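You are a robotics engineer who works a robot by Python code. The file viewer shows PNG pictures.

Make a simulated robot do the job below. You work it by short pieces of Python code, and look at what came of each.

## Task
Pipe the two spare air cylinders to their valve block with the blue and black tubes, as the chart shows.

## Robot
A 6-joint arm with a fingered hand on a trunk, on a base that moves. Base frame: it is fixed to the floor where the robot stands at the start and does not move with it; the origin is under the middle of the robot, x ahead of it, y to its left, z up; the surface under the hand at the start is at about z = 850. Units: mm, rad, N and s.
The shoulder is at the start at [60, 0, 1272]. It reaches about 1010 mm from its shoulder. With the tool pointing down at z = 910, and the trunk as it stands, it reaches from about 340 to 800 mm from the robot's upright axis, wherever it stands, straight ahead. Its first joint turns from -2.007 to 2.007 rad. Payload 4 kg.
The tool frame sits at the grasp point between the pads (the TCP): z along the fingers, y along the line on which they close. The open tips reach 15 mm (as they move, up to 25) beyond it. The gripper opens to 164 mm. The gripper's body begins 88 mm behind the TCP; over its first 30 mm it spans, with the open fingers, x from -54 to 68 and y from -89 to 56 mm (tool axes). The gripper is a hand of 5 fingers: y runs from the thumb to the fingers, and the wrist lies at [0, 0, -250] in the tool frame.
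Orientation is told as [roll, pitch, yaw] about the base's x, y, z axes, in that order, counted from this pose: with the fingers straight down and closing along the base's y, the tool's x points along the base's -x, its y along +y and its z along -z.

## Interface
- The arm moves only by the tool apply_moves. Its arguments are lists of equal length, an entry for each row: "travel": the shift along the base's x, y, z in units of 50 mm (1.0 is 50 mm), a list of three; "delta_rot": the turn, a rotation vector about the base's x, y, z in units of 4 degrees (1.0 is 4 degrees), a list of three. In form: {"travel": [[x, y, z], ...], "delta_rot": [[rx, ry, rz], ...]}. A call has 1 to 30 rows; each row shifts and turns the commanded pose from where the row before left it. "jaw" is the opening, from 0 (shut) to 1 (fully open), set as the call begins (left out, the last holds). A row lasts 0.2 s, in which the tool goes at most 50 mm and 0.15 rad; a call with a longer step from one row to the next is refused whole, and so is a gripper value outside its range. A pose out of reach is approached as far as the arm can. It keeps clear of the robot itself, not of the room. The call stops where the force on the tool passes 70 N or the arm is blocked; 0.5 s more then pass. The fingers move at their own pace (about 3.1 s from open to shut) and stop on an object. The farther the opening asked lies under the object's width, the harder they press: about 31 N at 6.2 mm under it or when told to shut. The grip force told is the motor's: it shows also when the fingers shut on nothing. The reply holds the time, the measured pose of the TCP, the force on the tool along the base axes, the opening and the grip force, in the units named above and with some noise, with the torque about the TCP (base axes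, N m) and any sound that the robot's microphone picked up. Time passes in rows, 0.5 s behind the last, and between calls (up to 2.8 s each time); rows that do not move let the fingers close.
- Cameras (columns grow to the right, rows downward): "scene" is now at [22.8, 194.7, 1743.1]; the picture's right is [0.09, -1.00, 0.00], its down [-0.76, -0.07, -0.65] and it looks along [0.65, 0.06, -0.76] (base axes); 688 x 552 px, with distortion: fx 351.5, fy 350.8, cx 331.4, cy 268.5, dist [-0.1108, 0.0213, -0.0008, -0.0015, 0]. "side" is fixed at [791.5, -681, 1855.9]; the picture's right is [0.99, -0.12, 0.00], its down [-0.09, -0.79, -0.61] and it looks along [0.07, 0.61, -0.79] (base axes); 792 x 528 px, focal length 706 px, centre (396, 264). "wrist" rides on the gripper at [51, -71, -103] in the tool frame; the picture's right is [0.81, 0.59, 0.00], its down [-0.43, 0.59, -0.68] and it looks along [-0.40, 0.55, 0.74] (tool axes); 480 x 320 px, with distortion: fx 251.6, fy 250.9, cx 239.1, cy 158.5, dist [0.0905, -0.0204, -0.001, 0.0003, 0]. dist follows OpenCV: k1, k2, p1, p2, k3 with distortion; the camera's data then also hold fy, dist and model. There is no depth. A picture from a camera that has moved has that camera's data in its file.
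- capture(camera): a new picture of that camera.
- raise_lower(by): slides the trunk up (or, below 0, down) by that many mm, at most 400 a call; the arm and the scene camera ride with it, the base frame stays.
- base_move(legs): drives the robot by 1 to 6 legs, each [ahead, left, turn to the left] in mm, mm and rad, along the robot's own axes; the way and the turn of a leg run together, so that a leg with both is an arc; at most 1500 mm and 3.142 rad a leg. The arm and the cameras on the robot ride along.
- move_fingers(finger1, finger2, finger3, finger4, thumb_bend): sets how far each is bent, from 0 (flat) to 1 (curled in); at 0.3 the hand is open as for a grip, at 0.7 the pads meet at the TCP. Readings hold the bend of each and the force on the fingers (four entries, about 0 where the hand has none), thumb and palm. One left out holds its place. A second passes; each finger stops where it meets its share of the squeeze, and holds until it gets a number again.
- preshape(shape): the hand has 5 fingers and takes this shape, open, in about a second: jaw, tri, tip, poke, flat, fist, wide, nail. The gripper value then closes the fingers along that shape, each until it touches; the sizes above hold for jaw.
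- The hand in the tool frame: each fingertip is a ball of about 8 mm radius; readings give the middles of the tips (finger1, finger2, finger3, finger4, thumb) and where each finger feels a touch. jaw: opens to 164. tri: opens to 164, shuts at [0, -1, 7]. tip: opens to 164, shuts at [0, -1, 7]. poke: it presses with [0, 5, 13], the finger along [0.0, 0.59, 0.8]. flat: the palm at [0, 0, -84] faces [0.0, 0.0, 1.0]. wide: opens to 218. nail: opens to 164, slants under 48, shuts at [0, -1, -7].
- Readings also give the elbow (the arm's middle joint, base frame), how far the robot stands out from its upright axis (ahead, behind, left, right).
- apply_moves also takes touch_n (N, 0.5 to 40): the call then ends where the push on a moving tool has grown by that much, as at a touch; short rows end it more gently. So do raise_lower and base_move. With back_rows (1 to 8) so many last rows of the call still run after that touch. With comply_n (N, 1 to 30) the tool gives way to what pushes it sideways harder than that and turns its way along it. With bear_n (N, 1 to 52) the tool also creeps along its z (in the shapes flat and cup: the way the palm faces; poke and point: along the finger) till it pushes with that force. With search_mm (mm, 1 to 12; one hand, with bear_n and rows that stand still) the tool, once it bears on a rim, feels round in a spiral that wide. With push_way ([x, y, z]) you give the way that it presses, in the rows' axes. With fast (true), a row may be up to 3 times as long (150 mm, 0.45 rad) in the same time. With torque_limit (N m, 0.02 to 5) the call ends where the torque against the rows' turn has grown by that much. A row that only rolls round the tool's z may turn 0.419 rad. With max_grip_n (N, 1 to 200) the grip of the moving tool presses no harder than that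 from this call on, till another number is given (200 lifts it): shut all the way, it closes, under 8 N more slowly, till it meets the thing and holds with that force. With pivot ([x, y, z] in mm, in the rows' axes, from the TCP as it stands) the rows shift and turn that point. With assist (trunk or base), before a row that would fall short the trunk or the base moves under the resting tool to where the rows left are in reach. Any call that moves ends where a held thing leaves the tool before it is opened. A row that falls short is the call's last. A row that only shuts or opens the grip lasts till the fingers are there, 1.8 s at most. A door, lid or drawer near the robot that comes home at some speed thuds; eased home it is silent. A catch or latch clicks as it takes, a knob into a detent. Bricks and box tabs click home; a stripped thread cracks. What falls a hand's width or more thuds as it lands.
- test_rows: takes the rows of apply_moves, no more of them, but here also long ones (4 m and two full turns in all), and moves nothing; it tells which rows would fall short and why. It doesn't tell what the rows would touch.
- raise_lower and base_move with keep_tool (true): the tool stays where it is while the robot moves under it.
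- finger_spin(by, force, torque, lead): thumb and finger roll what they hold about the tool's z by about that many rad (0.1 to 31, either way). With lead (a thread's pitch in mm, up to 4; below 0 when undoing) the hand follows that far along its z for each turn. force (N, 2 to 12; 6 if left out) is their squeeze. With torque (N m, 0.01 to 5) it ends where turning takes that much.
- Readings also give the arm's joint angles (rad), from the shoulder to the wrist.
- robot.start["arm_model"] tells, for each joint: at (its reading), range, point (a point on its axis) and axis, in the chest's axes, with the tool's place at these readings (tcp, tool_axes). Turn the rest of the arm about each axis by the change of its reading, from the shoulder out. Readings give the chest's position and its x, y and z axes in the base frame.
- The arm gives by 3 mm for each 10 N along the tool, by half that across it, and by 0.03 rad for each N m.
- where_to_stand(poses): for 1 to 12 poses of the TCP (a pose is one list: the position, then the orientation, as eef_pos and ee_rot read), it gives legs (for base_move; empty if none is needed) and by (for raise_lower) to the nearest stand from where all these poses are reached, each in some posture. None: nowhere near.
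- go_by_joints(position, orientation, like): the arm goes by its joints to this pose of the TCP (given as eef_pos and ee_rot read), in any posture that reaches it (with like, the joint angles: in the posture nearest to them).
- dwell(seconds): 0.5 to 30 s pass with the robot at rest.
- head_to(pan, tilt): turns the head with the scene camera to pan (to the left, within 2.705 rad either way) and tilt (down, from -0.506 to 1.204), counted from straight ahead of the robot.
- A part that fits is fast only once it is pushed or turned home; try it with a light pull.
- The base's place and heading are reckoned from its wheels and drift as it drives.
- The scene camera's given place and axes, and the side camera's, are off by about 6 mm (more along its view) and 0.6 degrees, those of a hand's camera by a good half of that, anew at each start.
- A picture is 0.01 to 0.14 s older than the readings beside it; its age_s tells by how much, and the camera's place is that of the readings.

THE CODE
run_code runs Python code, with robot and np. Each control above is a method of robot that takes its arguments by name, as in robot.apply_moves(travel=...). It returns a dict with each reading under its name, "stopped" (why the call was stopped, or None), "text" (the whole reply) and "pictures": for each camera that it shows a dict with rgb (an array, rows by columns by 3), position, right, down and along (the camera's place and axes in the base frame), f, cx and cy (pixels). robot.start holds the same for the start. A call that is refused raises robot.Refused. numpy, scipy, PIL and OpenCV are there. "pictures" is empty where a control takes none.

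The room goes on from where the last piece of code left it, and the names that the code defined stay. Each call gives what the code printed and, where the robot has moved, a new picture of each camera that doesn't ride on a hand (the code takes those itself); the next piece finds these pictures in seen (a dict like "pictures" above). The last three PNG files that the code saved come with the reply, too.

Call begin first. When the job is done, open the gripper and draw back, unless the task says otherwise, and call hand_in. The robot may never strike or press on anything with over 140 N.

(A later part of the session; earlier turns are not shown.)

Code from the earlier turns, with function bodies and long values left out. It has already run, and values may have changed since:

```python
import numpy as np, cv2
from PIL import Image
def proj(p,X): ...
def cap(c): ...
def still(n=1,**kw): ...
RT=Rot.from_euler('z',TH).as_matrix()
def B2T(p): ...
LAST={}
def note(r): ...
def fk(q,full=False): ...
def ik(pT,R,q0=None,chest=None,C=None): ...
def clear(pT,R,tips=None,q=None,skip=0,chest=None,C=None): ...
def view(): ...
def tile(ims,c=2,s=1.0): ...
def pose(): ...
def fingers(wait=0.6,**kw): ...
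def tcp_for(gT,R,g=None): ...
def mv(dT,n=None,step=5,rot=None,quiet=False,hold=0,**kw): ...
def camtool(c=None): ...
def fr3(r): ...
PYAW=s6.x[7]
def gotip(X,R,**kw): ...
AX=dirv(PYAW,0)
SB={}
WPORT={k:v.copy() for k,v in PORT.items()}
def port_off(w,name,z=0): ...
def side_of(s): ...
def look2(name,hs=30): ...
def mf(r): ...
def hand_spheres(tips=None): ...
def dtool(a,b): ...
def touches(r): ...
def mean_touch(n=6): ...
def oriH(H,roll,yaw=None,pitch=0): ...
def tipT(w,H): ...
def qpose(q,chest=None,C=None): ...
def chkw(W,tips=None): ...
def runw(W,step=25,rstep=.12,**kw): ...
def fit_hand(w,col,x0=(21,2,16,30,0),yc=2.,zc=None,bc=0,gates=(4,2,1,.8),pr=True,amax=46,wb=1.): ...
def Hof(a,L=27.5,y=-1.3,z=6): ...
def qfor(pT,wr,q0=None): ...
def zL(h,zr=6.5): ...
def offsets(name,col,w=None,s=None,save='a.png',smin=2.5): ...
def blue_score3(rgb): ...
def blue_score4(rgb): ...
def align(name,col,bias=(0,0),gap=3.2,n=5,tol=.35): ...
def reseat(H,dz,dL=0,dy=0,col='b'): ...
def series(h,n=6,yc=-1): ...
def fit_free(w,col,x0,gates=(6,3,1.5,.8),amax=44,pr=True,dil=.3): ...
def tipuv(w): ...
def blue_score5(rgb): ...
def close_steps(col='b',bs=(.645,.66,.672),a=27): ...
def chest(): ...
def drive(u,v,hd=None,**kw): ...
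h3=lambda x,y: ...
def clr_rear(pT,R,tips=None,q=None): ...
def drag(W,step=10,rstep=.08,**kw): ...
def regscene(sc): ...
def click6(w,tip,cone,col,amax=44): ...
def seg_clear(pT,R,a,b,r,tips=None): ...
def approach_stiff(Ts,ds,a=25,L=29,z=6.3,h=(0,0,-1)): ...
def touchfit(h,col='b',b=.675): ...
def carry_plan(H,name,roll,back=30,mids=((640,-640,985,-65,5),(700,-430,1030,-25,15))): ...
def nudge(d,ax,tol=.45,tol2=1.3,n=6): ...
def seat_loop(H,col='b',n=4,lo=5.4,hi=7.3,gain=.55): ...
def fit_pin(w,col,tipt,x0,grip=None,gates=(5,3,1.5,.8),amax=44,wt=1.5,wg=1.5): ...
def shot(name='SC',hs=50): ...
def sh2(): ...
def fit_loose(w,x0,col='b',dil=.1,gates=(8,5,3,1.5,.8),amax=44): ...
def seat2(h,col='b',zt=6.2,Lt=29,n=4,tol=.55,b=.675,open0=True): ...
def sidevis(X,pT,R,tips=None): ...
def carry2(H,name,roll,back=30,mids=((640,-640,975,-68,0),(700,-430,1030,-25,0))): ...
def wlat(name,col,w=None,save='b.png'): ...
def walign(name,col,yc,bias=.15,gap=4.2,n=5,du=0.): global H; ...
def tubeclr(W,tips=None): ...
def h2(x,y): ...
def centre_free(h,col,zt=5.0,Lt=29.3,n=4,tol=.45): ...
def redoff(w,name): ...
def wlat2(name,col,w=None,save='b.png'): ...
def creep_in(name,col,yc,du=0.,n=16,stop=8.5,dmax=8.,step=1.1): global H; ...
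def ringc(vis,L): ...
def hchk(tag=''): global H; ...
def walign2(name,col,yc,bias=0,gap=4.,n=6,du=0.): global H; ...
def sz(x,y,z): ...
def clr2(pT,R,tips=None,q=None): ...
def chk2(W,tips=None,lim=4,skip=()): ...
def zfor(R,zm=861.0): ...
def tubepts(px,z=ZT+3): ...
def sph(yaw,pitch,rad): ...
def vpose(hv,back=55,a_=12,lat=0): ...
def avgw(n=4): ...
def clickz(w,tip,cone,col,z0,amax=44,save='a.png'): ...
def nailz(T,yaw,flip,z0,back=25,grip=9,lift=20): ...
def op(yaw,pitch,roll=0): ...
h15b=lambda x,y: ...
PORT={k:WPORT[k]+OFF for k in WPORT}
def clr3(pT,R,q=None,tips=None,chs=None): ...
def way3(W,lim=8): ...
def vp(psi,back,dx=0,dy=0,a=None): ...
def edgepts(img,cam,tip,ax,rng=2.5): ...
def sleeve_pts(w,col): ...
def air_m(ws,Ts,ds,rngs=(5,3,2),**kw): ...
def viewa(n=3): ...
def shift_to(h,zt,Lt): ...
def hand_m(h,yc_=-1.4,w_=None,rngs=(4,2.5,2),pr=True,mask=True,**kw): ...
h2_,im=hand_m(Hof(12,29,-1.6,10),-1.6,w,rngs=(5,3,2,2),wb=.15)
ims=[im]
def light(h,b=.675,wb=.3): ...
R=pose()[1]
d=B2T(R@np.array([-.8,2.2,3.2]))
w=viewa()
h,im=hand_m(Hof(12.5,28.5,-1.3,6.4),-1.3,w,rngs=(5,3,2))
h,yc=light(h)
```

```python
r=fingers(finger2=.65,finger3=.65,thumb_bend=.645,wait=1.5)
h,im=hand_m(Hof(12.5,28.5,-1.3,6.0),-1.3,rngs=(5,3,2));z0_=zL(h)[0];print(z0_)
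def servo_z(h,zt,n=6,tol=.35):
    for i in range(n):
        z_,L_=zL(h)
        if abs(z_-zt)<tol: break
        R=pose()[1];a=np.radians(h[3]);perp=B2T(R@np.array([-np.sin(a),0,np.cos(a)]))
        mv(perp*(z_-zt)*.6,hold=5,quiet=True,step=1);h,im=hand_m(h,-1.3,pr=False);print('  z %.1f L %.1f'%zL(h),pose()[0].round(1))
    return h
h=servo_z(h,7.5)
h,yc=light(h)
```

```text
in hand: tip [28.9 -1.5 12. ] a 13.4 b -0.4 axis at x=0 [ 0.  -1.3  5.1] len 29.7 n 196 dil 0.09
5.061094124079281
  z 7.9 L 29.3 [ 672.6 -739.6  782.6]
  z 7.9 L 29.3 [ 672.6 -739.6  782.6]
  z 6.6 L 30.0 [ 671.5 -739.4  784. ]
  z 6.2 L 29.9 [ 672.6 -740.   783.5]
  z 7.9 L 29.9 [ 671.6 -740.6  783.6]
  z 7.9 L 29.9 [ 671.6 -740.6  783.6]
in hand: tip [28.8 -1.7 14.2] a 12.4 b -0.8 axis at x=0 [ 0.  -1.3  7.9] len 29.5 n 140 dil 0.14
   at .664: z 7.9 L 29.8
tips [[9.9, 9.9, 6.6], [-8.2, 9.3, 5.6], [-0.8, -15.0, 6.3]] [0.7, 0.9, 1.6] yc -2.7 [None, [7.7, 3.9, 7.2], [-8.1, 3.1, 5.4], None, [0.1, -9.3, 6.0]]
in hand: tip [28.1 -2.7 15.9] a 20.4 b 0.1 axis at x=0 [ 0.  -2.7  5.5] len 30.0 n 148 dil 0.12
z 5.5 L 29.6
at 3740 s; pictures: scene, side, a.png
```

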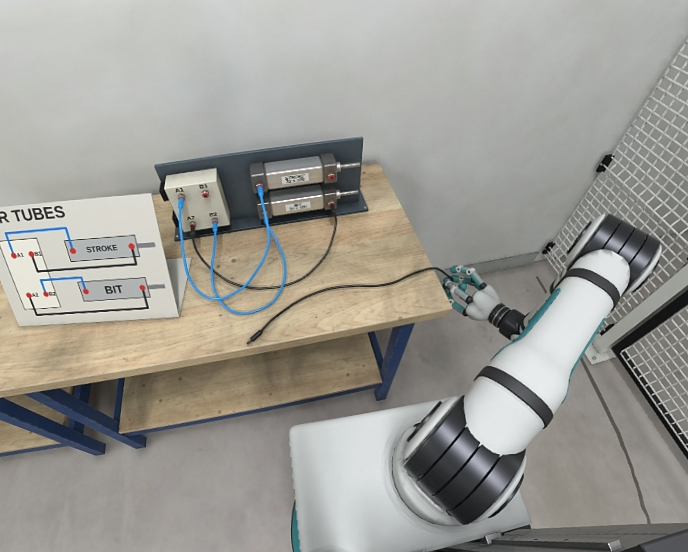

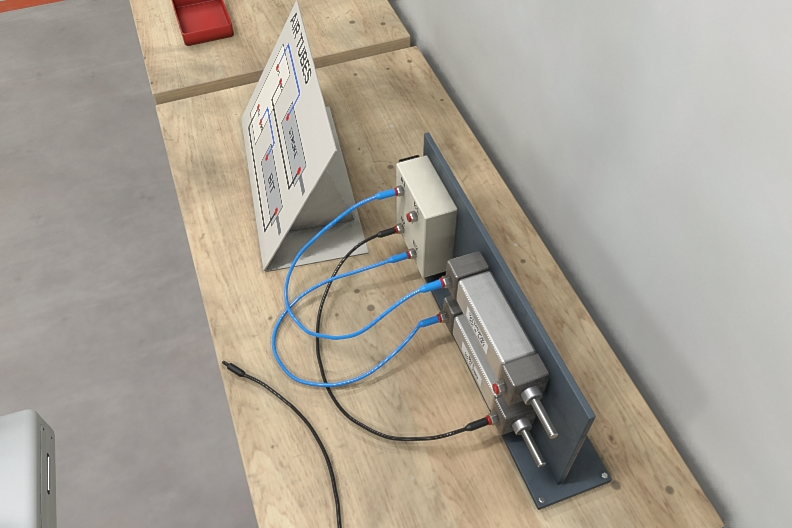

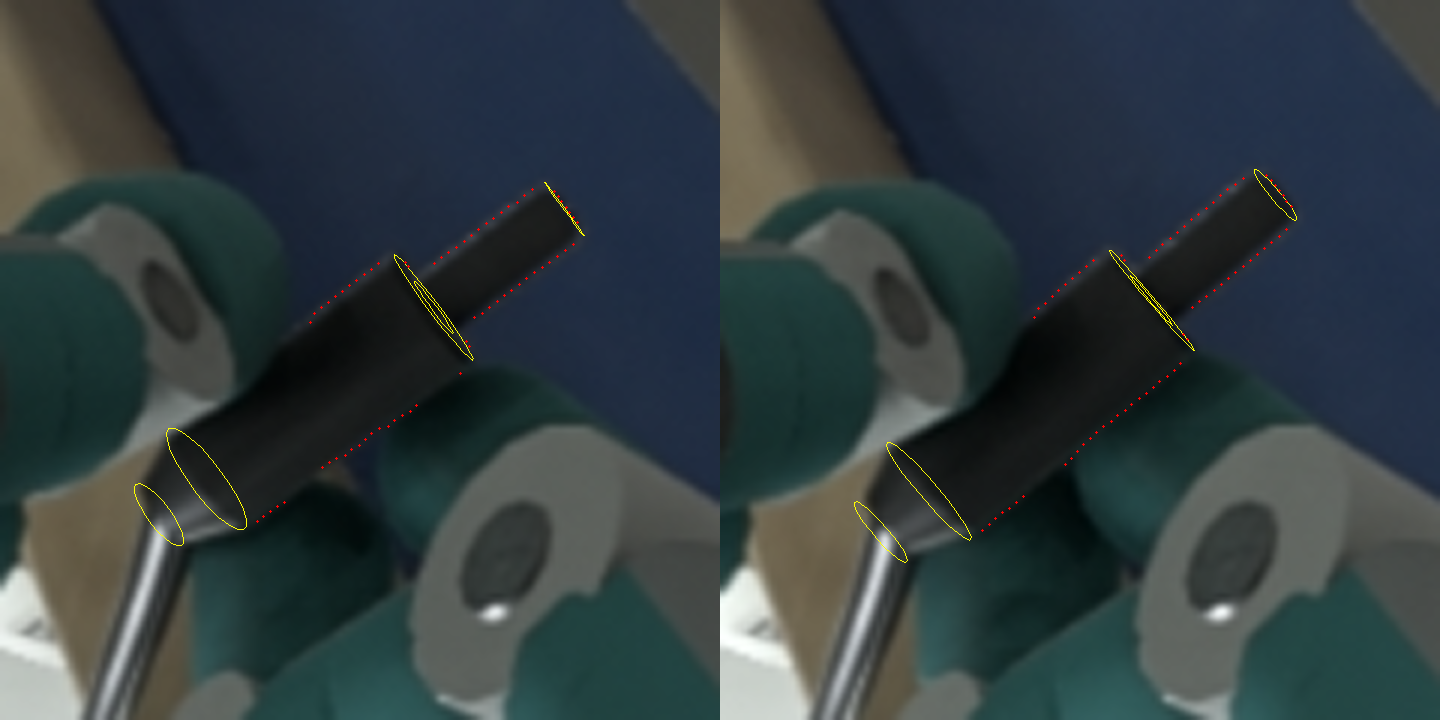

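```python
import inspect
H=h.copy()
r=fingers(finger2=.78,finger3=.83,thumb_bend=.78,wait=2.0);fr3(r)
mt=mean_touch(4);print([None if m is None else m.round(1) for m in mt])
t=np.array(LAST['fingertips']);yc=(t[1,1]+t[2,1])/4+t[4,1]/2;print('yc',yc)
ims=[]
hh,im=hand_m(H,yc,rngs=(4,2.5,2),wb=.3);print('z %.1f L %.1f'%zL(hh));ims.append(im)
for i in range(2):
    r=note(robot.dwell(seconds=5));hh,im=hand_m(hh,yc,rngs=(3,2),wb=.3);print('z %.1f L %.1f'%zL(hh));ims.append(im);fr3(LAST)
tile(ims,3).save('a.png')
```

```text
open 45.7 grip 13.1 tips [[6.6, 10.4, 5.7], [-6.7, 8.1, 4.9], [-0.3, -12.6, 7.3]] ff [0.0, 8.2, 6.5, 0.0, 11.1, 0.0] F [ 0.6 -0.5  0.4] ['touch: [-, [5.5, 5.4, 7.7], [-3.6, 4.7, 4.0], -, [-0.6, -8.5, 5.8]]']
[None, array([5.1, 4.8, 7. ]), array([-3.8,  4.9,  4. ]), None, array([-0.5, -7.8,  6.4])]
yc -1.6749999999999998
in hand: tip [27.7 -0.9 17.2] a 21.7 b 1.4 axis at x=0 [ 0.  -1.7  6.1] len 29.8 n 150 dil 0.01
z 6.1 L 29.7
in hand: tip [27.7 -1.1 17. ] a 21.4 b 1.1 axis at x=0 [ 0.  -1.7  6.1] len 29.8 n 150 dil 0.00
z 6.1 L 29.7
open 45.7 grip 13.0 tips [[6.6, 10.4, 5.7], [-6.7, 8.1, 4.9], [-0.3, -12.6, 7.3]] ff [0.1, 8.3, 6.5, 0.0, 11.2, 0.0] F [-0.6  0.2 -0.1] ['touch: [-, [5.2, 5.7, 7.6], [-3.6, 5.4, 3.1], -, [-0.5, -8.2, 6.5]]']
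in hand: tip [27.7 -0.9 17.2] a 21.9 b 1.4 axis at x=0 [ 0.  -1.7  6.1] len 29.8 n 150 dil 0.02
z 6.1 L 29.7
open 45.7 grip 13.0 tips [[6.6, 10.4, 5.7], [-6.7, 8.1, 4.9], [-0.3, -12.6, 7.3]] ff [0.0, 8.2, 6.6, 0.1, 11.1, 0.0] F [-0.5 -0.3 -0.2] ['touch: [-, [4.6, 5.1, 6.7], [-3.6, 5.3, 4.1], -, [-0.3, -8.0, 5.5]]']
at 3757 s; pictures: scene, side
```

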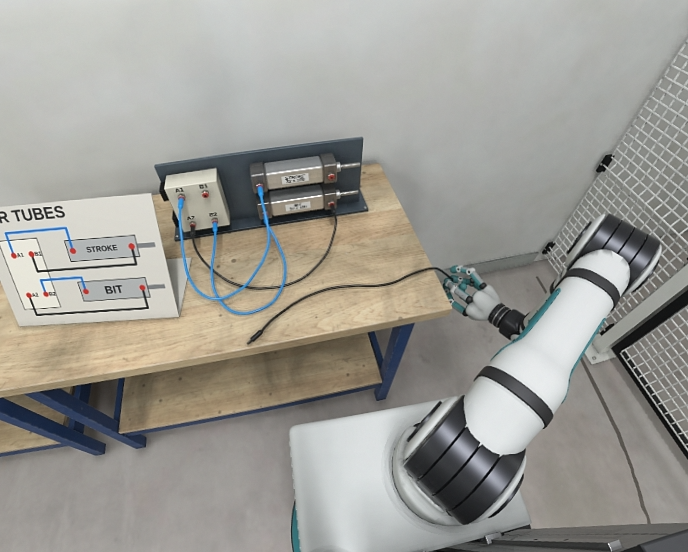

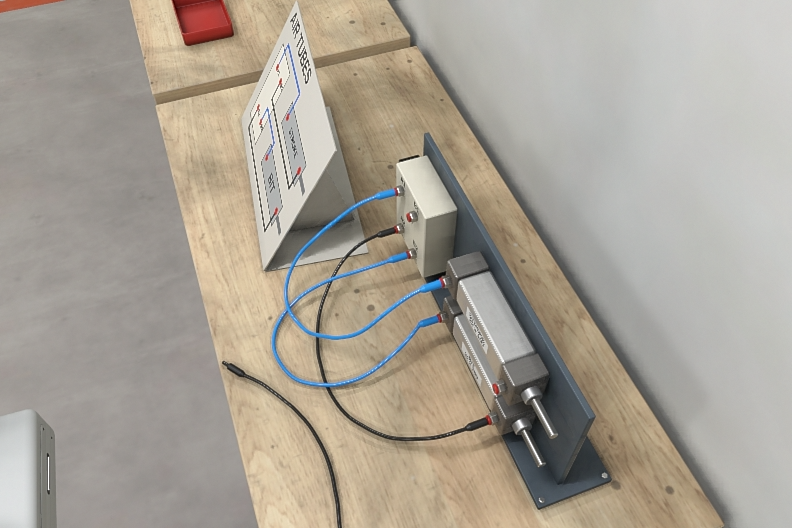

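View a.png

```text
The path a.png is not an absolute path, it should start with `/`. Maybe you meant /a.png?
```

```python
import os
print(os.getcwd(),os.path.exists('a.png'),os.path.getsize('a.png'),Image.open('a.png').size)
H=hh.copy()
p,R=pose();print(p,LAST['joint angles'],LAST['chest position'],B2T(R@dtool(*H[3:])))
tile(ims,3,2/3).save('b.png')
```

```text
/workdir/runs/start0 True 750477 (2160, 720)
[ 671.56 -740.64  783.56] [0.972, 1.164, 0.0, 1.803, 1.67, 1.363, 1.775] [229.2, -451.3, 1118.2] [ 0.15  0.13 -0.98]
at 3757 s; pictures: b.png
```

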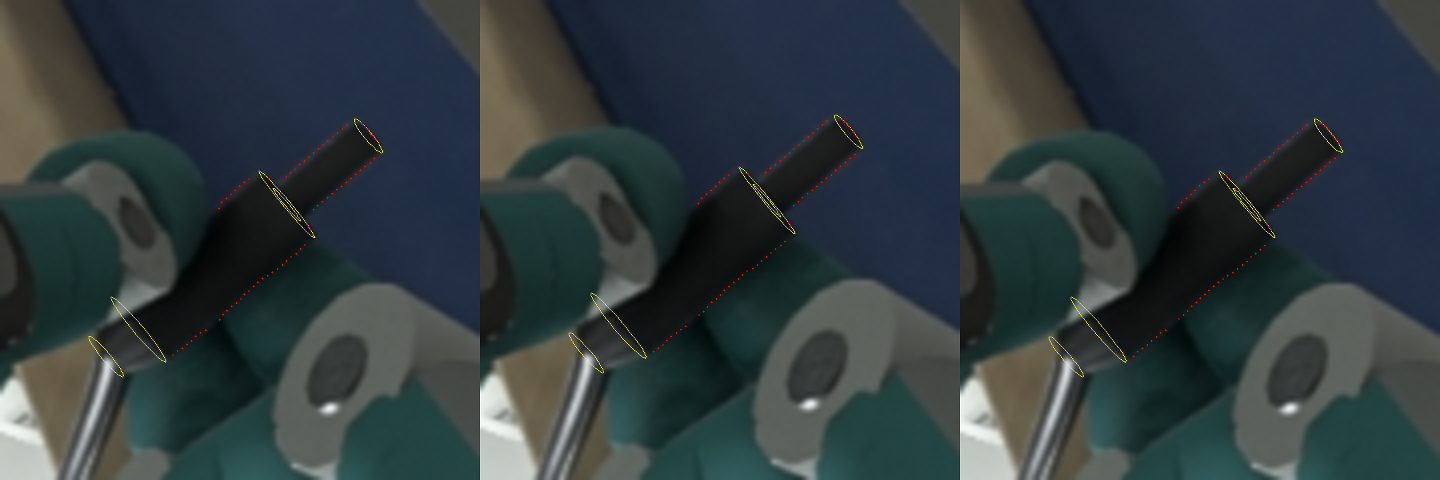

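```python
def desc(p_,R_):
    d=B2T(R_@dtool(*H[3:]));z=B2T(R_[:,2]);return 'p %s d az %.0f el %.0f | z az %.0f el %.0f'%(np.round(p_),np.degrees(np.arctan2(d[1],d[0])),np.degrees(np.arcsin(d[2])),np.degrees(np.arctan2(z[1],z[0])),np.degrees(np.arcsin(z[2])))
q=np.array(LAST['joint angles']);print(desc(*qpose(q)))
Q=[qfor([668,-750,810],(1.55,1.3,1.78)),qfor([665,-752,845],(1.3,1.2,1.78)),qfor([662,-740,890],(1.0,1.05,1.75)),qfor([660,-710,935],(.7,.95,1.65)),qfor([660,-660,975],(.4,.85,1.55)),qfor([665,-600,1005],(.2,.8,1.45))]
for q_ in Q: print(q_.round(2),desc(*qpose(q_)),clr3(*qpose(q_),q_))
for roll in (0,-25,25):
  for u_ in (780,840):
    R_=oriH(H,roll);X=np.array([u_,-434,1019.]);p_=tcp_for(X,R_,H[:3]);q_,e=ik(p_,R_,Q[-1]);print(roll,q_.round(2),round(e,1),desc(p_,R_),clear(p_,R_,None,q_))
```

```text
p [ 670. -742.  784.] d az 42 el -78 | z az 27 el -11
[0.98 1.06 0.   1.81 1.55 1.3  1.78] p [ 668. -750.  810.] d az 14 el -83 | z az 32 el -15 {'top': 44, 'frame': 76}
[0.95 0.91 0.   1.79 1.3  1.2  1.78] p [ 665. -752.  845.] d az -64 el -77 | z az 41 el -26 {'top': 47, 'frame': 88}
[0.86 0.69 0.   1.83 1.   1.05 1.75] p [ 662. -740.  890.] d az -72 el -58 | z az 49 el -43 {'top': 55, 'frame': 102}
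[0.71 0.49 0.   1.88 0.7  0.95 1.65] p [ 660. -710.  935.] d az -57 el -38 | z az 54 el -58 {'top': 73, 'frame': 120}
[0.51 0.3  0.   1.97 0.4  0.85 1.55] p [ 660. -660.  975.] d az -37 el -22 | z az 50 el -73 {'top': 106, 'frame': 146}
[0.32 0.17 0.   2.04 0.2  0.8  1.45] p [ 665. -600. 1005.] d az -17 el -14 | z az 28 el -78 {'top': 134, 'frame': 173}
0 [-0.09  0.2   0.    1.98 -0.03  0.58  1.62] 0.0 p [ 748. -437. 1025.] d az 2 el -0 | z az 4 el -68 {'table': 145, 'panel': 126, 'fit': 146, 'chart': 322, 'wall': 418}
0 [-0.07  0.35  0.    1.77 -0.02  0.63  1.6 ] 0.0 p [ 808. -437. 1025.] d az 2 el -0 | z az 4 el -68 {'table': 145, 'panel': 66, 'fit': 103, 'chart': 318, 'wall': 358}
-25 [-0.3   0.27  0.    1.94 -0.74  0.78  2.23] 0.0 p [ 748. -434. 1025.] d az 2 el -0 | z az -44 el -58 {'table': 143, 'panel': 126, 'fit': 143, 'chart': 269, 'wall': 419}
-25 [-0.26  0.41  0.    1.74 -0.69  0.81  2.14] 0.0 p [ 808. -434. 1025.] d az 2 el -0 | z az -44 el -58 {'table': 143, 'panel': 66, 'fit': 100, 'chart': 264, 'wall': 359}
25 [0.13 0.25 0.   1.98 0.76 0.71 0.93] 0.0 p [ 748. -439. 1023.] d az 2 el 0 | z az 49 el -57 {'table': 150, 'panel': 126, 'fit': 143, 'chart': 378, 'wall': 418}
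25 [0.12 0.4  0.   1.78 0.72 0.75 1.01] 0.0 p [ 808. -439. 1023.] d az 2 el 0 | z az 49 el -57 {'table': 150, 'panel': 67, 'fit': 99, 'chart': 375, 'wall': 358}
at 3757 s; pictures: none, as the robot has not moved
```

```python
def hck(tag='',rngs=(3,2)):
    global H
    H,im=hand_m(H,yc,rngs=rngs,pr=False,wb=.3);print(tag,'a %.1f b %.1f z %.1f L %.1f'%(H[3],H[4],*zL(H)),[LAST['finger forces'][j] for j in(1,2,3,4)],mf(LAST));return cv2.resize(im,(400,400))
W=[qpose(q_) for q_ in Q];ims=[]
for i in range(3):
    if not way3(W[i:i+1]): break
    r=runw(W[i:i+1],step=10,rstep=.05);ims.append(hck(i))
    if r['stopped'] or not 4.3<zL(H)[0]<8.5: break
tile(ims,3).save('a.png')
```

```text
way {'top': 36, 'frame': 67} tube -2 ikerr 0.0 margin 0.07 min|q5| 1.30 [0.98 1.06 0.   1.81 1.55 1.3  1.78]
at [ 669.2 -750.8  810. ] F [0.4 0.6 0. ] err [ 1.2 -0.8  0. ] rot 0.37deg q [0.98 1.06 0.   1.81 1.55 1.3  1.78] 
0 a 21.7 b 1.2 z 6.1 L 29.7 [8.2, 6.5, 0.1, 11.1] [-0.2  0.1  0.1]
way {'top': 45, 'frame': 78} tube 11 ikerr 0.0 margin 0.14 min|q5| 1.20 [0.95 0.91 0.   1.79 1.3  1.2  1.78]
at [ 665.8 -751.1  842.9] F [-0.2 -0.7  0.1] err [ 0.8  0.9 -2.1] rot 0.24deg q [0.96 0.92 0.   1.79 1.3  1.2  1.78] 
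1 a 21.8 b 1.0 z 6.1 L 29.7 [8.3, 6.4, 0.0, 11.0] [-0.1  0.   0.4]
way {'top': 46, 'frame': 89} tube 36 ikerr 0.0 margin 0.25 min|q5| 1.05 [0.86 0.69 0.   1.83 1.   1.05 1.75]
at [ 661.  -739.6  893.1] F [0.  0.2 0. ] err [-1.   0.4  3.1] rot 0.30deg q [0.86 0.68 0.   1.83 0.99 1.06 1.75] 
2 a 21.4 b 0.7 z 6.1 L 29.7 [8.3, 6.6, 0.0, 11.0] [-0.  -0.2  0.3]
at 3764 s; pictures: scene, side, a.png
```

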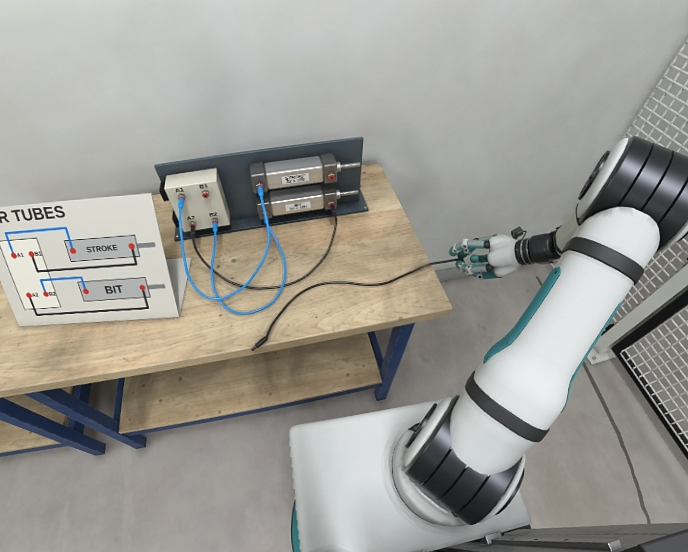

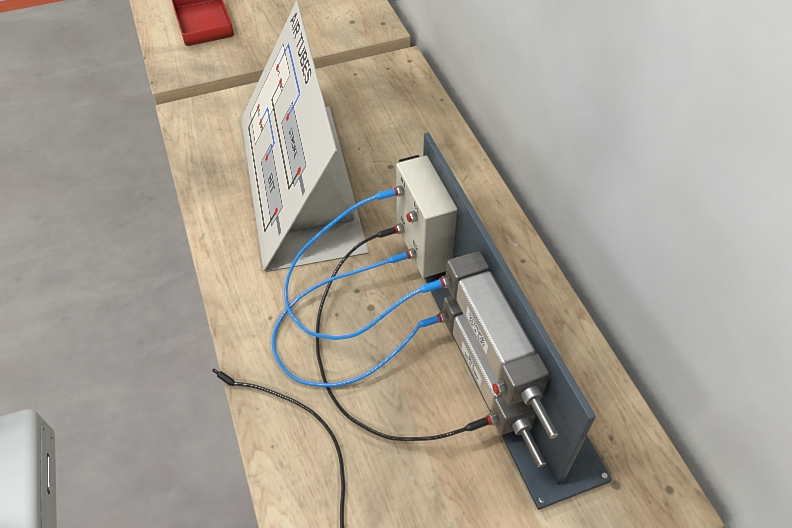

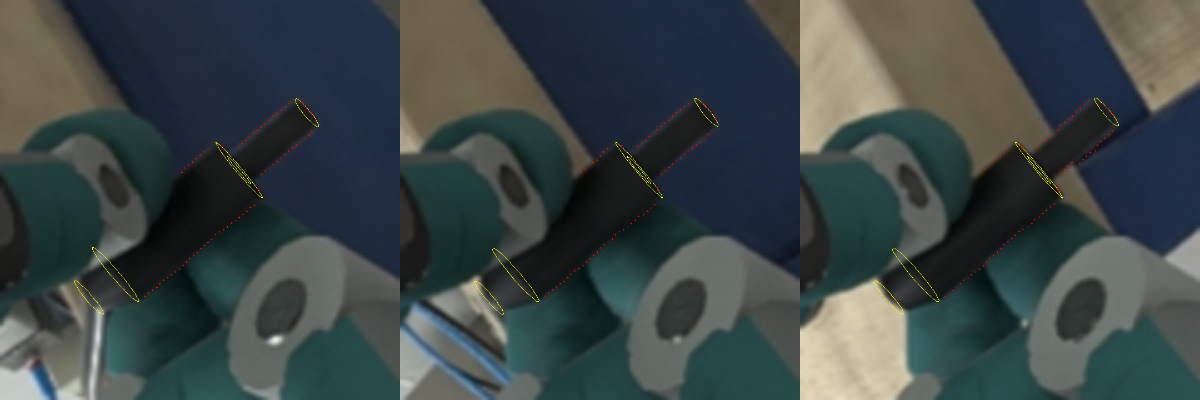

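```python
Q2=[qfor([675,-715,935],(.7,.95,1.65)),qfor([690,-670,975],(.4,.85,1.55)),qfor([705,-620,1005],(.2,.75,1.5))]
W=[qpose(q_) for q_ in Q2];ims=[]
for i in range(3):
    print(desc(*W[i]))
    if not (way3(W[i:i+1]) and chkw(W[i:i+1])): break
    r=runw(W[i:i+1],step=10,rstep=.05);ims.append(hck(i))
    if r['stopped'] or not 4.3<zL(H)[0]<8.5: break
tile(ims,3).save('a.png')
```

```text
p [ 675. -715.  935.] d az -56 el -36 | z az 54 el -58
way {'top': 59, 'frame': 107} tube 60 ikerr 0.0 margin 0.38 min|q5| 0.95 [0.7  0.52 0.   1.84 0.7  0.95 1.65]
way {'table': 59, 'panel': 269, 'fit': 311, 'chart': 645, 'wall': 448} ikerr 0.0 margin 0.38 min|q5| 0.95 qend [0.7  0.52 0.   1.84 0.7  0.95 1.65]
at [ 674.5 -715.5  934.5] F [-0.1 -1.3 -0.1] err [-0.5 -0.5 -0.5] rot 0.26deg q [0.71 0.52 0.   1.84 0.7  0.95 1.64] 
0 a 23.2 b 0.5 z 5.8 L 29.9 [8.5, 6.7, 0.0, 11.0] [0.3 0.1 0.2]
p [ 690. -670.  975.] d az -35 el -21 | z az 46 el -72
way {'top': 80, 'frame': 126} tube 79 ikerr 0.0 margin 0.49 min|q5| 0.85 [0.5  0.36 0.   1.88 0.4  0.85 1.55]
way {'table': 80, 'panel': 217, 'fit': 271, 'chart': 601, 'wall': 419} ikerr 0.0 margin 0.49 min|q5| 0.85 qend [0.5  0.36 0.   1.88 0.4  0.85 1.55]
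at [ 689.9 -667.7  976. ] F [ 0.1 -0.7 -0.5] err [-0.1  2.3  1. ] rot 0.38deg q [0.51 0.36 0.   1.88 0.4  0.85 1.54] 
1 a 23.8 b 0.9 z 5.7 L 29.8 [8.5, 6.7, 0.0, 10.9] [-0.1 -0.5 -0.4]
p [ 705. -620. 1005.] d az -20 el -12 | z az 16 el -76
way {'top': 114, 'frame': 153} tube 106 ikerr 0.0 margin 0.56 min|q5| 0.75 [0.33 0.25 0.   1.94 0.2  0.75 1.5 ]
way {'table': 115, 'panel': 181, 'fit': 233, 'chart': 536, 'wall': 418} ikerr 0.0 margin 0.56 min|q5| 0.75 qend [0.33 0.25 0.   1.94 0.2  0.75 1.5 ]
at [ 704.  -622.4 1004.5] F [-0.6  0.   0.3] err [-1.  -2.4 -0.5] rot 0.31deg q [0.34 0.25 0.   1.95 0.21 0.75 1.48] 
2 a 23.8 b 0.7 z 5.8 L 29.8 [8.5, 6.8, 0.0, 10.9] [-0.4 -0.6  0.2]
at 3774 s; pictures: scene, side, a.png
```

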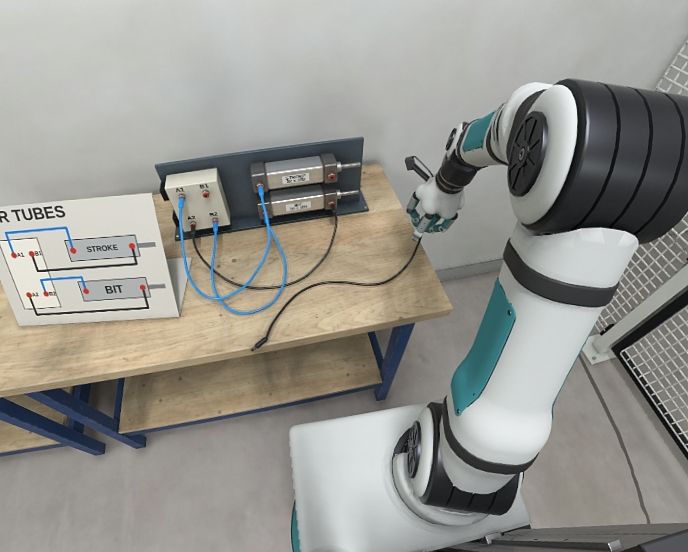

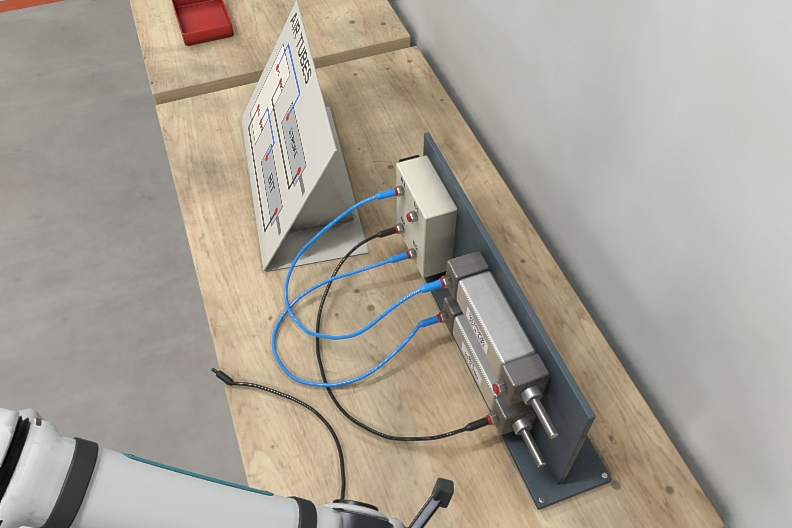

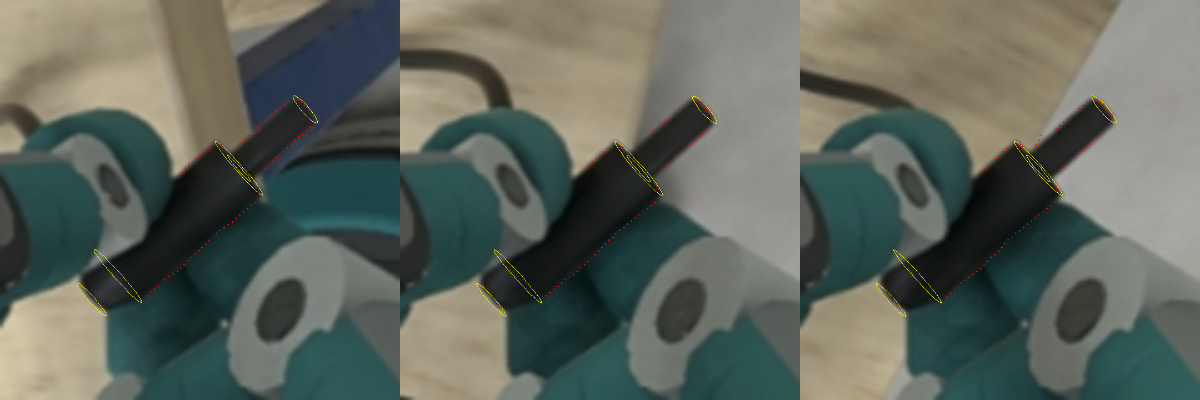

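```python
s=cap('side');ps=side_of(s);cs=B2T(ps['position']);print('side cam',cs.round())
def sideclr(p_,R_,q_,X):
    S=hand_spheres(None);P=np.array(p_)+S[:,:3]@(RT.T@R_).T;rad=S[:,3]
    ch=np.array(LAST['chest position']);C=np.array(LAST['chest axes']).T;pts=fk(q_,True)[2];el=B2T(C@pts[3]+ch);wr=B2T(C@pts[5]+ch)
    P2=np.array([el+(wr-el)*s for s in np.linspace(0,1,9)]);e=(cs-X)/np.linalg.norm(cs-X)
    f=lambda P:np.linalg.norm(np.cross(P-X,e),axis=1)+1e3*((P-X)@e<0)
    return round((f(P)-rad).min()),round((f(P2)-65).min())
for roll in (-40,-30,-20,-10,0,10,20):
    R_=oriH(H,roll);X=PORT['SR']-AX*5;p_=tcp_for(X,R_,H[:3]);q_,e=ik(p_,R_);cam=p_+RT.T@R_@np.array([51,-71,-103.]);v_=X-cam;v_/=np.linalg.norm(v_)
    print(roll,q_.round(2),clear(p_,R_,None,q_),'side',sideclr(p_,R_,q_,X),sideclr(p_,R_,q_,X-AX*8),'wrist ray',v_.round(2))
print('side ray',((PORT['SR']-cs)/np.linalg.norm(PORT['SR']-cs)).round(2),SB)
```

```text
side cam [ 626. -815. 1858.]
-40 [-0.34  0.57  0.    1.6  -0.97  0.97  2.29] {'table': 142, 'panel': 30, 'fit': 52, 'chart': 215, 'wall': 323} side (3, 166) (-2, 163) wrist ray [ 0.24 -0.91 -0.34]
-30 [-0.28  0.51  0.    1.62 -0.8   0.85  2.2 ] {'table': 142, 'panel': 29, 'fit': 74, 'chart': 253, 'wall': 322} side (1, 143) (-6, 140) wrist ray [ 0.23 -0.84 -0.49]
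-20 [-0.22  0.47  0.    1.64 -0.59  0.75  2.06] {'table': 142, 'panel': 29, 'fit': 81, 'chart': 272, 'wall': 322} side (-2, 114) (-8, 112) wrist ray [ 0.23 -0.74 -0.63]
-10 [-0.15  0.44  0.    1.65 -0.33  0.67  1.86] {'table': 143, 'panel': 30, 'fit': 82, 'chart': 293, 'wall': 322} side (-5, 83) (-7, 80) wrist ray [ 0.22 -0.62 -0.75]
0 [-0.07  0.43  0.    1.66 -0.02  0.63  1.62] {'table': 144, 'panel': 30, 'fit': 84, 'chart': 317, 'wall': 322} side (1, 50) (-6, 46) wrist ray [ 0.22 -0.48 -0.85]
10 [-0.    0.44  0.    1.67  0.3   0.64  1.37] {'table': 146, 'panel': 31, 'fit': 85, 'chart': 344, 'wall': 322} side (-4, 19) (-9, 15) wrist ray [ 0.21 -0.33 -0.92]
20 [0.07 0.46 0.   1.67 0.59 0.7  1.14] {'table': 148, 'panel': 31, 'fit': 83, 'chart': 368, 'wall': 322} side (-6, -1) (-7, -6) wrist ray [ 0.21 -0.16 -0.97]
side ray [ 0.27  0.4  -0.88] {'A1': array([395.14, 191.23]), 'B1': array([408.33, 216.85]), 'A2': array([395.7 , 229.64]), 'B2': array([407.6 , 253.92]), 'SC': array([441.24, 281.88]), 'BC': array([438.54, 317.36]), 'SR': array([495.33, 388.18]), 'BR': array([488.11, 419.6 ])}
at 3774 s; pictures: none, as the robot has not moved
```

```python
ims=[]
R1=oriH(H,0,yaw=-8);R2=oriH(H,-10);R3=oriH(H,-20)
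W=[(tcp_for([765,-550,1012],R1,H[:3]),R1),(tcp_for([790,-480,1019],R2,H[:3]),R2),(tcp_for(PORT['SR']-AX*55,R3,H[:3]),R3)]
for i in range(3):
    if not chkw(W[i:i+1]): break
    r=runw(W[i:i+1],step=10,rstep=.05);ims.append(hck(i))
    if r['stopped'] or not 4.3<zL(H)[0]<8.5: break
tile(ims,3).save('a.png');w=view();Image.fromarray(cv2.resize(w['rgb'],None,fx=2,fy=2)).save('b.png');redoff(w,'SR');redoff(w,'BR')
```

```text
way {'table': 133, 'panel': 161, 'fit': 181, 'chart': 432, 'wall': 423} ikerr 0.0 margin 0.48 min|q5| 0.51 qend [ 0.12  0.16  0.    2.06 -0.02  0.51  1.6 ]
at [ 732.9 -547.6 1016.8] F [ 0.1 -1.   0.9] err [ 0.2 -0.4 -0.6] rot 0.40deg q [ 0.13  0.16  0.    2.06 -0.02  0.5   1.6 ] 
0 a 24.5 b 1.1 z 5.8 L 29.8 [8.6, 6.5, 0.0, 10.9] [ 0.   0.  -0.2]
way {'table': 138, 'panel': 124, 'fit': 144, 'chart': 343, 'wall': 410} ikerr 0.0 margin 0.49 min|q5| 0.51 qend [-0.07  0.21  0.    1.99 -0.33  0.55  1.81]
at [ 757.  -481.1 1026. ] F [0.7 0.1 0.5] err [-0.7  1.   1.4] rot 0.44deg q [-0.07  0.2   0.    2.   -0.33  0.55  1.81] 
1 a 24.9 b 1.1 z 5.9 L 29.8 [8.6, 6.7, 0.0, 10.8] [ 0.7 -0.2 -0.1]
way {'table': 142, 'panel': 79, 'fit': 109, 'chart': 272, 'wall': 372} ikerr 0.0 margin 0.55 min|q5| 0.58 qend [-0.23  0.35  0.    1.83 -0.64  0.7   2.13]
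at [ 794.3 -434.4 1023.4] F [ 0.2  0.6 -0.4] err [-0.9 -0.7 -1.3] rot 0.24deg q [-0.23  0.34  0.    1.84 -0.64  0.7   2.14] 
2 a 25.3 b 0.9 z 5.8 L 29.8 [8.7, 6.7, 0.0, 10.8] [-0.1 -0.1  0.4]
SR redoff [-18.8   7.9   0. ] px 6.8 [382.1  24.8 643. ]
BR redoff [  89.2 -113.2    0. ] px 122.6 [382.1  24.8 643. ]
at 3782 s; pictures: scene, side, a.png, b.png
```

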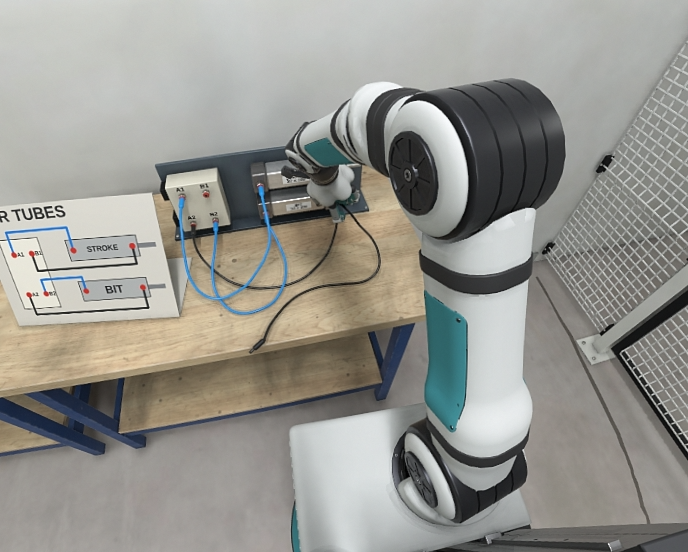

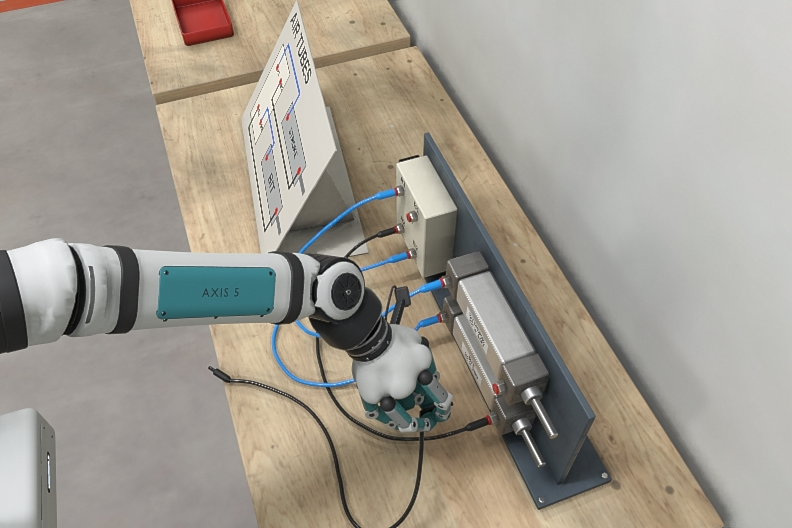

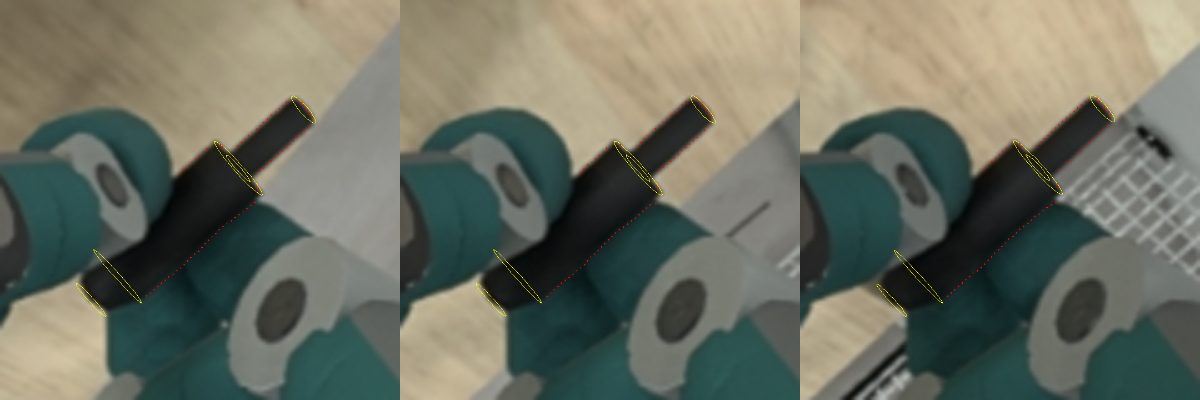

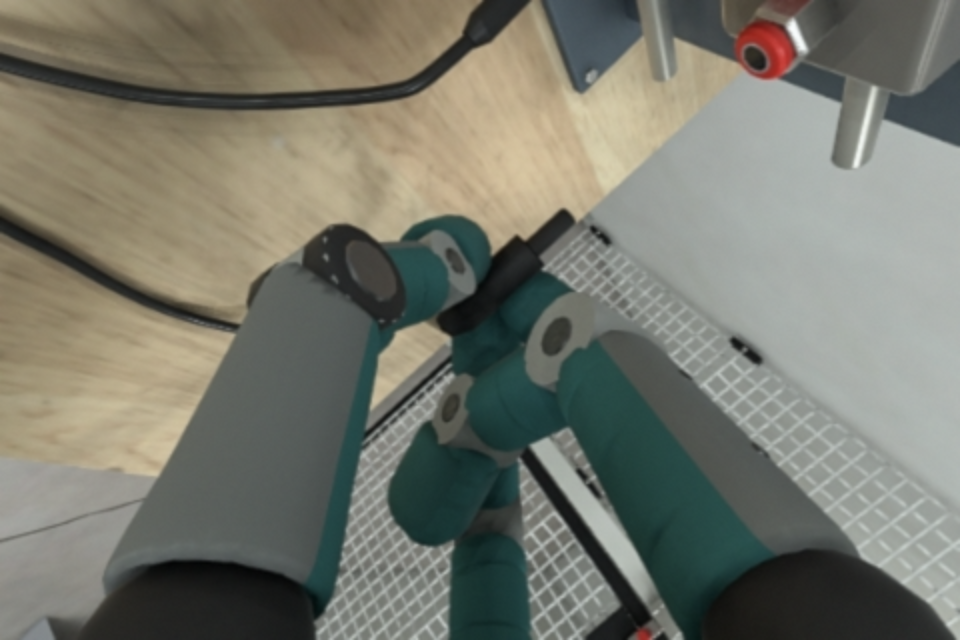

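```python
o1=redoff(w,'SR');o2,uv=port_off(w,'SR');print(o2.round(1),uv)
OFF=o1.copy() if np.linalg.norm(o2-o1)>4 else (o1+o2)/2;PORT={k:WPORT[k]+OFF for k in WPORT};SK=[PORT['SR']]
R3=oriH(H,-20);r=gotip(PORT['SR']-AX*22,R3,step=8,rstep=.04);im=hck()
w=view();o1=redoff(w,'SR');o2,uv=port_off(w,'SR');print(o2.round(1),uv)
w,s=look2('SR')
```

```text
SR redoff [-18.8   7.9   0. ] px 6.8 [382.1  24.8 643. ]
[-19.6   7.7   0. ] [377.47  29.04]
at [ 832.  -432.  1024.3] F [-0.1 -0.4 -0.4] err [ 0.7  1.6 -0.2] rot 0.22deg q [-0.22  0.42  0.    1.73 -0.62  0.69  2.09] 
 a 25.3 b 0.8 z 5.8 L 29.8 [8.7, 6.7, 0.0, 10.9] [-0.1  0.  -0.1]
SR redoff [-19.    8.3   0. ] px 0.9 [319.1  78.1 273. ]
[-20.2   8.    0. ] [314.38  82.75]
at 3786 s; pictures: scene, side, a.png
```

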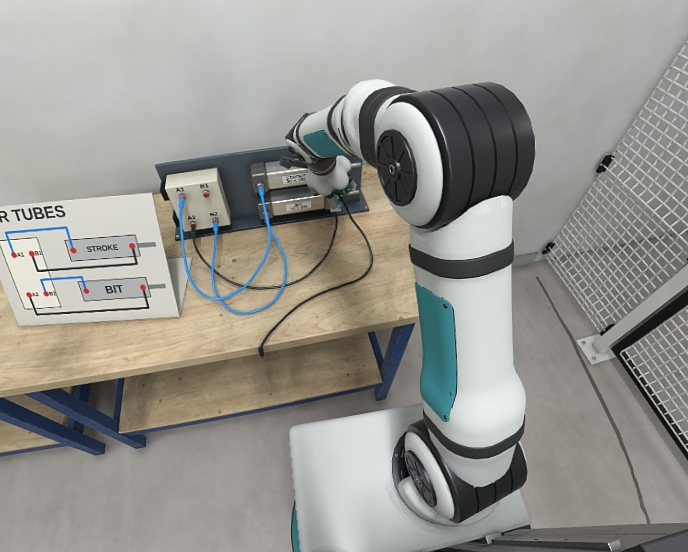

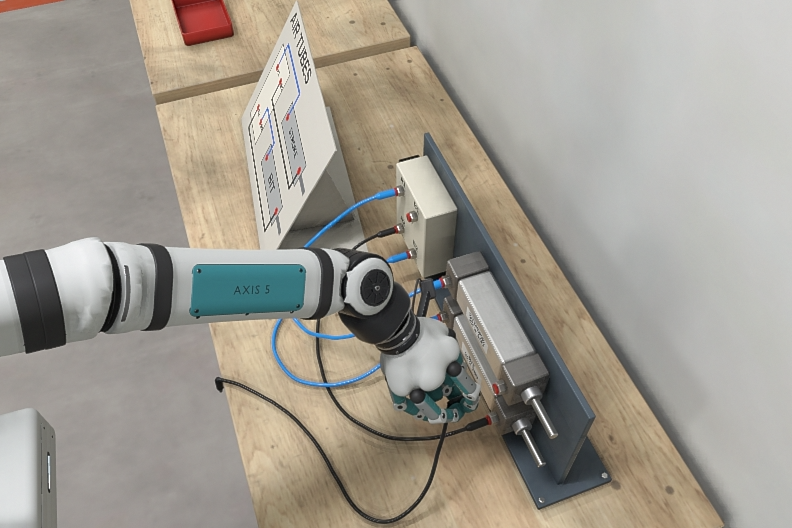

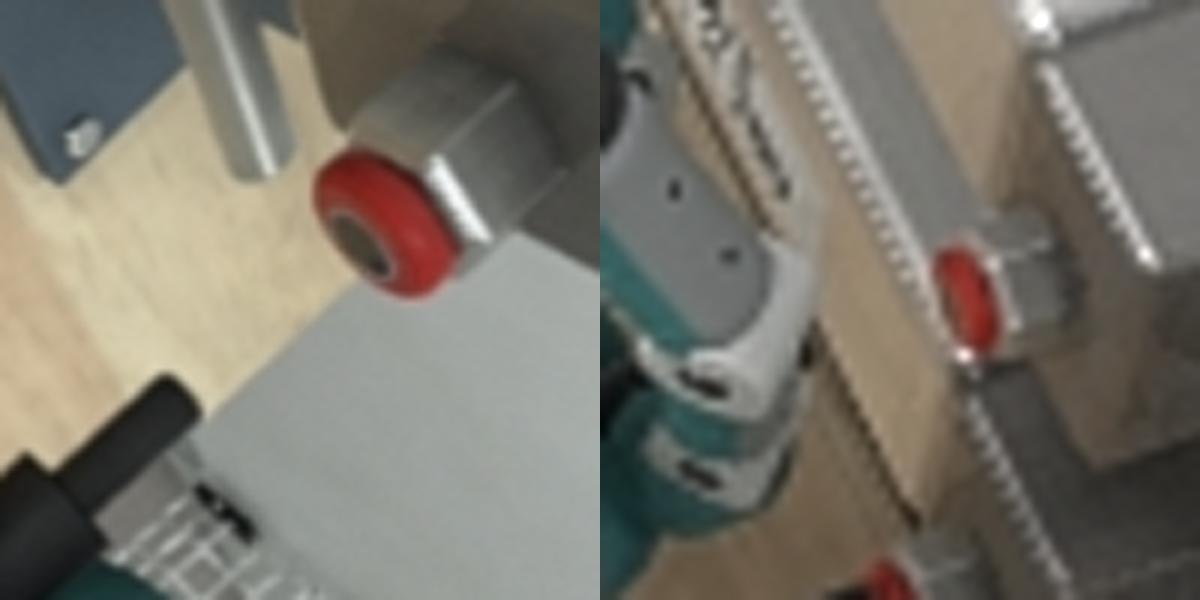

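```python
OFF=(o1+o2)/2;PORT={k:WPORT[k]+OFF for k in WPORT};SK=[PORT['SR']]
R4=oriH(H,-20,pitch=22);X=PORT['SR']-AX*18
W=[(tcp_for(X,R4,H[:3]),R4),(tcp_for(PORT['SR']-AX*9,R4,H[:3]),R4)]
if chkw(W):
    r=runw(W,step=4,rstep=.04);im=hck()
    w,s=look2('SR');print(tipT(w,H)-PORT['SR']);o1=redoff(w,'SR');o2,uv=port_off(w,'SR');print(o2.round(1));out=offsets('SR','k',w,s,save='b.png')
```

```text
way {'table': 118, 'panel': 39, 'fit': 67, 'chart': 272, 'wall': 330} ikerr 0.0 margin -0.17 min|q5| 0.46 qend [-0.24  0.39  0.    1.97 -1.59  0.46  3.15]
at 3786 s; pictures: none, as the robot has not moved
```

```python
tips_=np.array(LAST['fingertips'])
def sideclr(p_,R_,q_,X):
    S=hand_spheres(None);P=np.array(p_)+S[:,:3]@(RT.T@R_).T;rad=S[:,3]
    ch=np.array(LAST['chest position']);C=np.array(LAST['chest axes']).T;pts=fk(q_,True)[2];el=B2T(C@pts[3]+ch);wr=B2T(C@pts[5]+ch)
    P2=np.array([el+(wr-el)*s for s in np.linspace(0,1,9)]);e=(cs-X)/np.linalg.norm(cs-X)
    f=lambda P:np.linalg.norm(np.cross(P-X,e),axis=1)+1e3*((P-X)@e<0)
    return round((f(P)-rad).min()),round((f(P2)-65).min())
for roll in (-40,-30,-20,-10,0,10):
  for pitch,yaw in ((0,0),(8,0),(15,0),(10,15),(10,-15),(0,-20),(0,20)):
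    R_=oriH(H,roll,pitch=pitch,yaw=PYAW+yaw);X=PORT['SR']-AX*8;p_=tcp_for(X,R_,H[:3]);q_,e=ik(p_,R_)
    print(roll,pitch,yaw,q_[4:].round(2),min(clear(p_,R_,None,q_).values()),'side',sideclr(p_,R_,q_,X),sideclr(p_,R_,q_,X-B2T(R_@dtool(*H[3:]))*6))
print('now',sideclr(*pose(),LAST['joint angles'],PORT['SR']-AX*22))
```

```text
-40 0 0 [-1.    0.94  2.31] 33 side (3, 166) (-1, 164)
-40 8 0 [-1.18  0.87  2.57] 37 side (7, 173) (2, 170)
-40 15 0 [-1.36  0.85  2.81] 39 side (11, 180) (5, 177)
-40 10 15 [-1.46  0.61  2.64] 35 side (4, 158) (-1, 156)
-40 10 -15 [-1.06  1.12  2.66] 14 side (12, 187) (7, 184)
-40 0 -20 [-0.85  1.27  2.43] 6 side (9, 182) (4, 180)
-40 0 20 [-1.16  0.6   2.18] 30 side (-2, 142) (-6, 141)
-30 0 0 [-0.83  0.82  2.22] 33 side (1, 143) (-4, 141)
-30 8 0 [-1.05  0.71  2.49] 37 side (6, 152) (0, 149)
-30 15 0 [-1.29  0.67  2.78] 39 side (10, 161) (4, 158)
-30 10 15 [-1.24  0.44  2.46] 34 side (3, 134) (-2, 131)
-30 10 -15 [-0.99  0.95  2.66] 33 side (11, 171) (5, 168)
-30 0 -20 [-0.75  1.12  2.43] 27 side (7, 164) (1, 161)
-30 0 20 [-0.81  0.52  1.88] 28 side (-5, 114) (-8, 113)
-20 0 0 [-0.62  0.71  2.07] 33 side (-1, 115) (-6, 113)
-20 8 0 [-0.85  0.56  2.35] 36 side (5, 127) (-1, 124)
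-20 15 0 [-1.18  0.48  2.71] 39 side (10, 139) (4, 136)
-20 10 15 [-0.79  0.3   2.04] 32 side (0, 105) (-5, 103)
-20 10 -15 [-0.9   0.77  2.64] 38 side (11, 150) (5, 147)
-20 0 -20 [-0.64  0.97  2.41] 31 side (7, 141) (1, 138)
-20 0 20 [-0.4   0.5   1.53] 26 side (-9, 82) (-5, 81)
-10 0 0 [-0.34  0.63  1.87] 33 side (-4, 84) (-7, 82)
-10 8 0 [-0.54  0.43  2.08] 36 side (5, 99) (-1, 96)
-10 15 0 [-0.92  0.29  2.48] 38 side (12, 115) (6, 111)
-10 10 15 [-0.05  0.28  1.35] 31 side (4, 76) (0, 73)
-10 10 -15 [-0.78  0.59  2.58] 38 side (12, 127) (7, 124)
-10 0 -20 [-0.5   0.82  2.35] 35 side (6, 115) (0, 112)
-10 0 20 [-0.01  0.55  1.2 ] 26 side (-8, 47) (-7, 46)
0 0 0 [-0.02  0.59  1.61] 33 side (2, 52) (-2, 50)
0 8 0 [-0.05  0.37  1.64] 36 side (10, 72) (6, 68)
0 15 0 [-0.14  0.17  1.73] 37 side (15, 92) (11, 88)
0 10 15 [0.5  0.39 0.83] 31 side (7, 48) (2, 44)
0 10 -15 [-0.56  0.42  2.41] 39 side (15, 105) (10, 101)
0 0 -20 [-0.31  0.67  2.24] 36 side (9, 88) (4, 85)
0 0 20 [0.28 0.66 0.97] 26 side (-7, 11) (-9, 9)
10 0 0 [0.32 0.6  1.34] 34 side (-1, 23) (-6, 20)
10 8 0 [0.49 0.4  1.15] 36 side (8, 49) (4, 45)
10 15 0 [0.87 0.25 0.75] 37 side (17, 74) (12, 69)
10 10 15 [0.78 0.55 0.61] 30 side (0, 27) (-5, 23)
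10 10 -15 [-0.1   0.27  1.98] 39 side (17, 85) (12, 81)
10 0 -20 [-0.04  0.54  2.03] 37 side (15, 64) (11, 60)
10 0 20 [0.49 0.79 0.83] 26 side (-21, -20) (-24, -23)
now (-1, 116)
at 3786 s; pictures: none, as the robot has not moved
```

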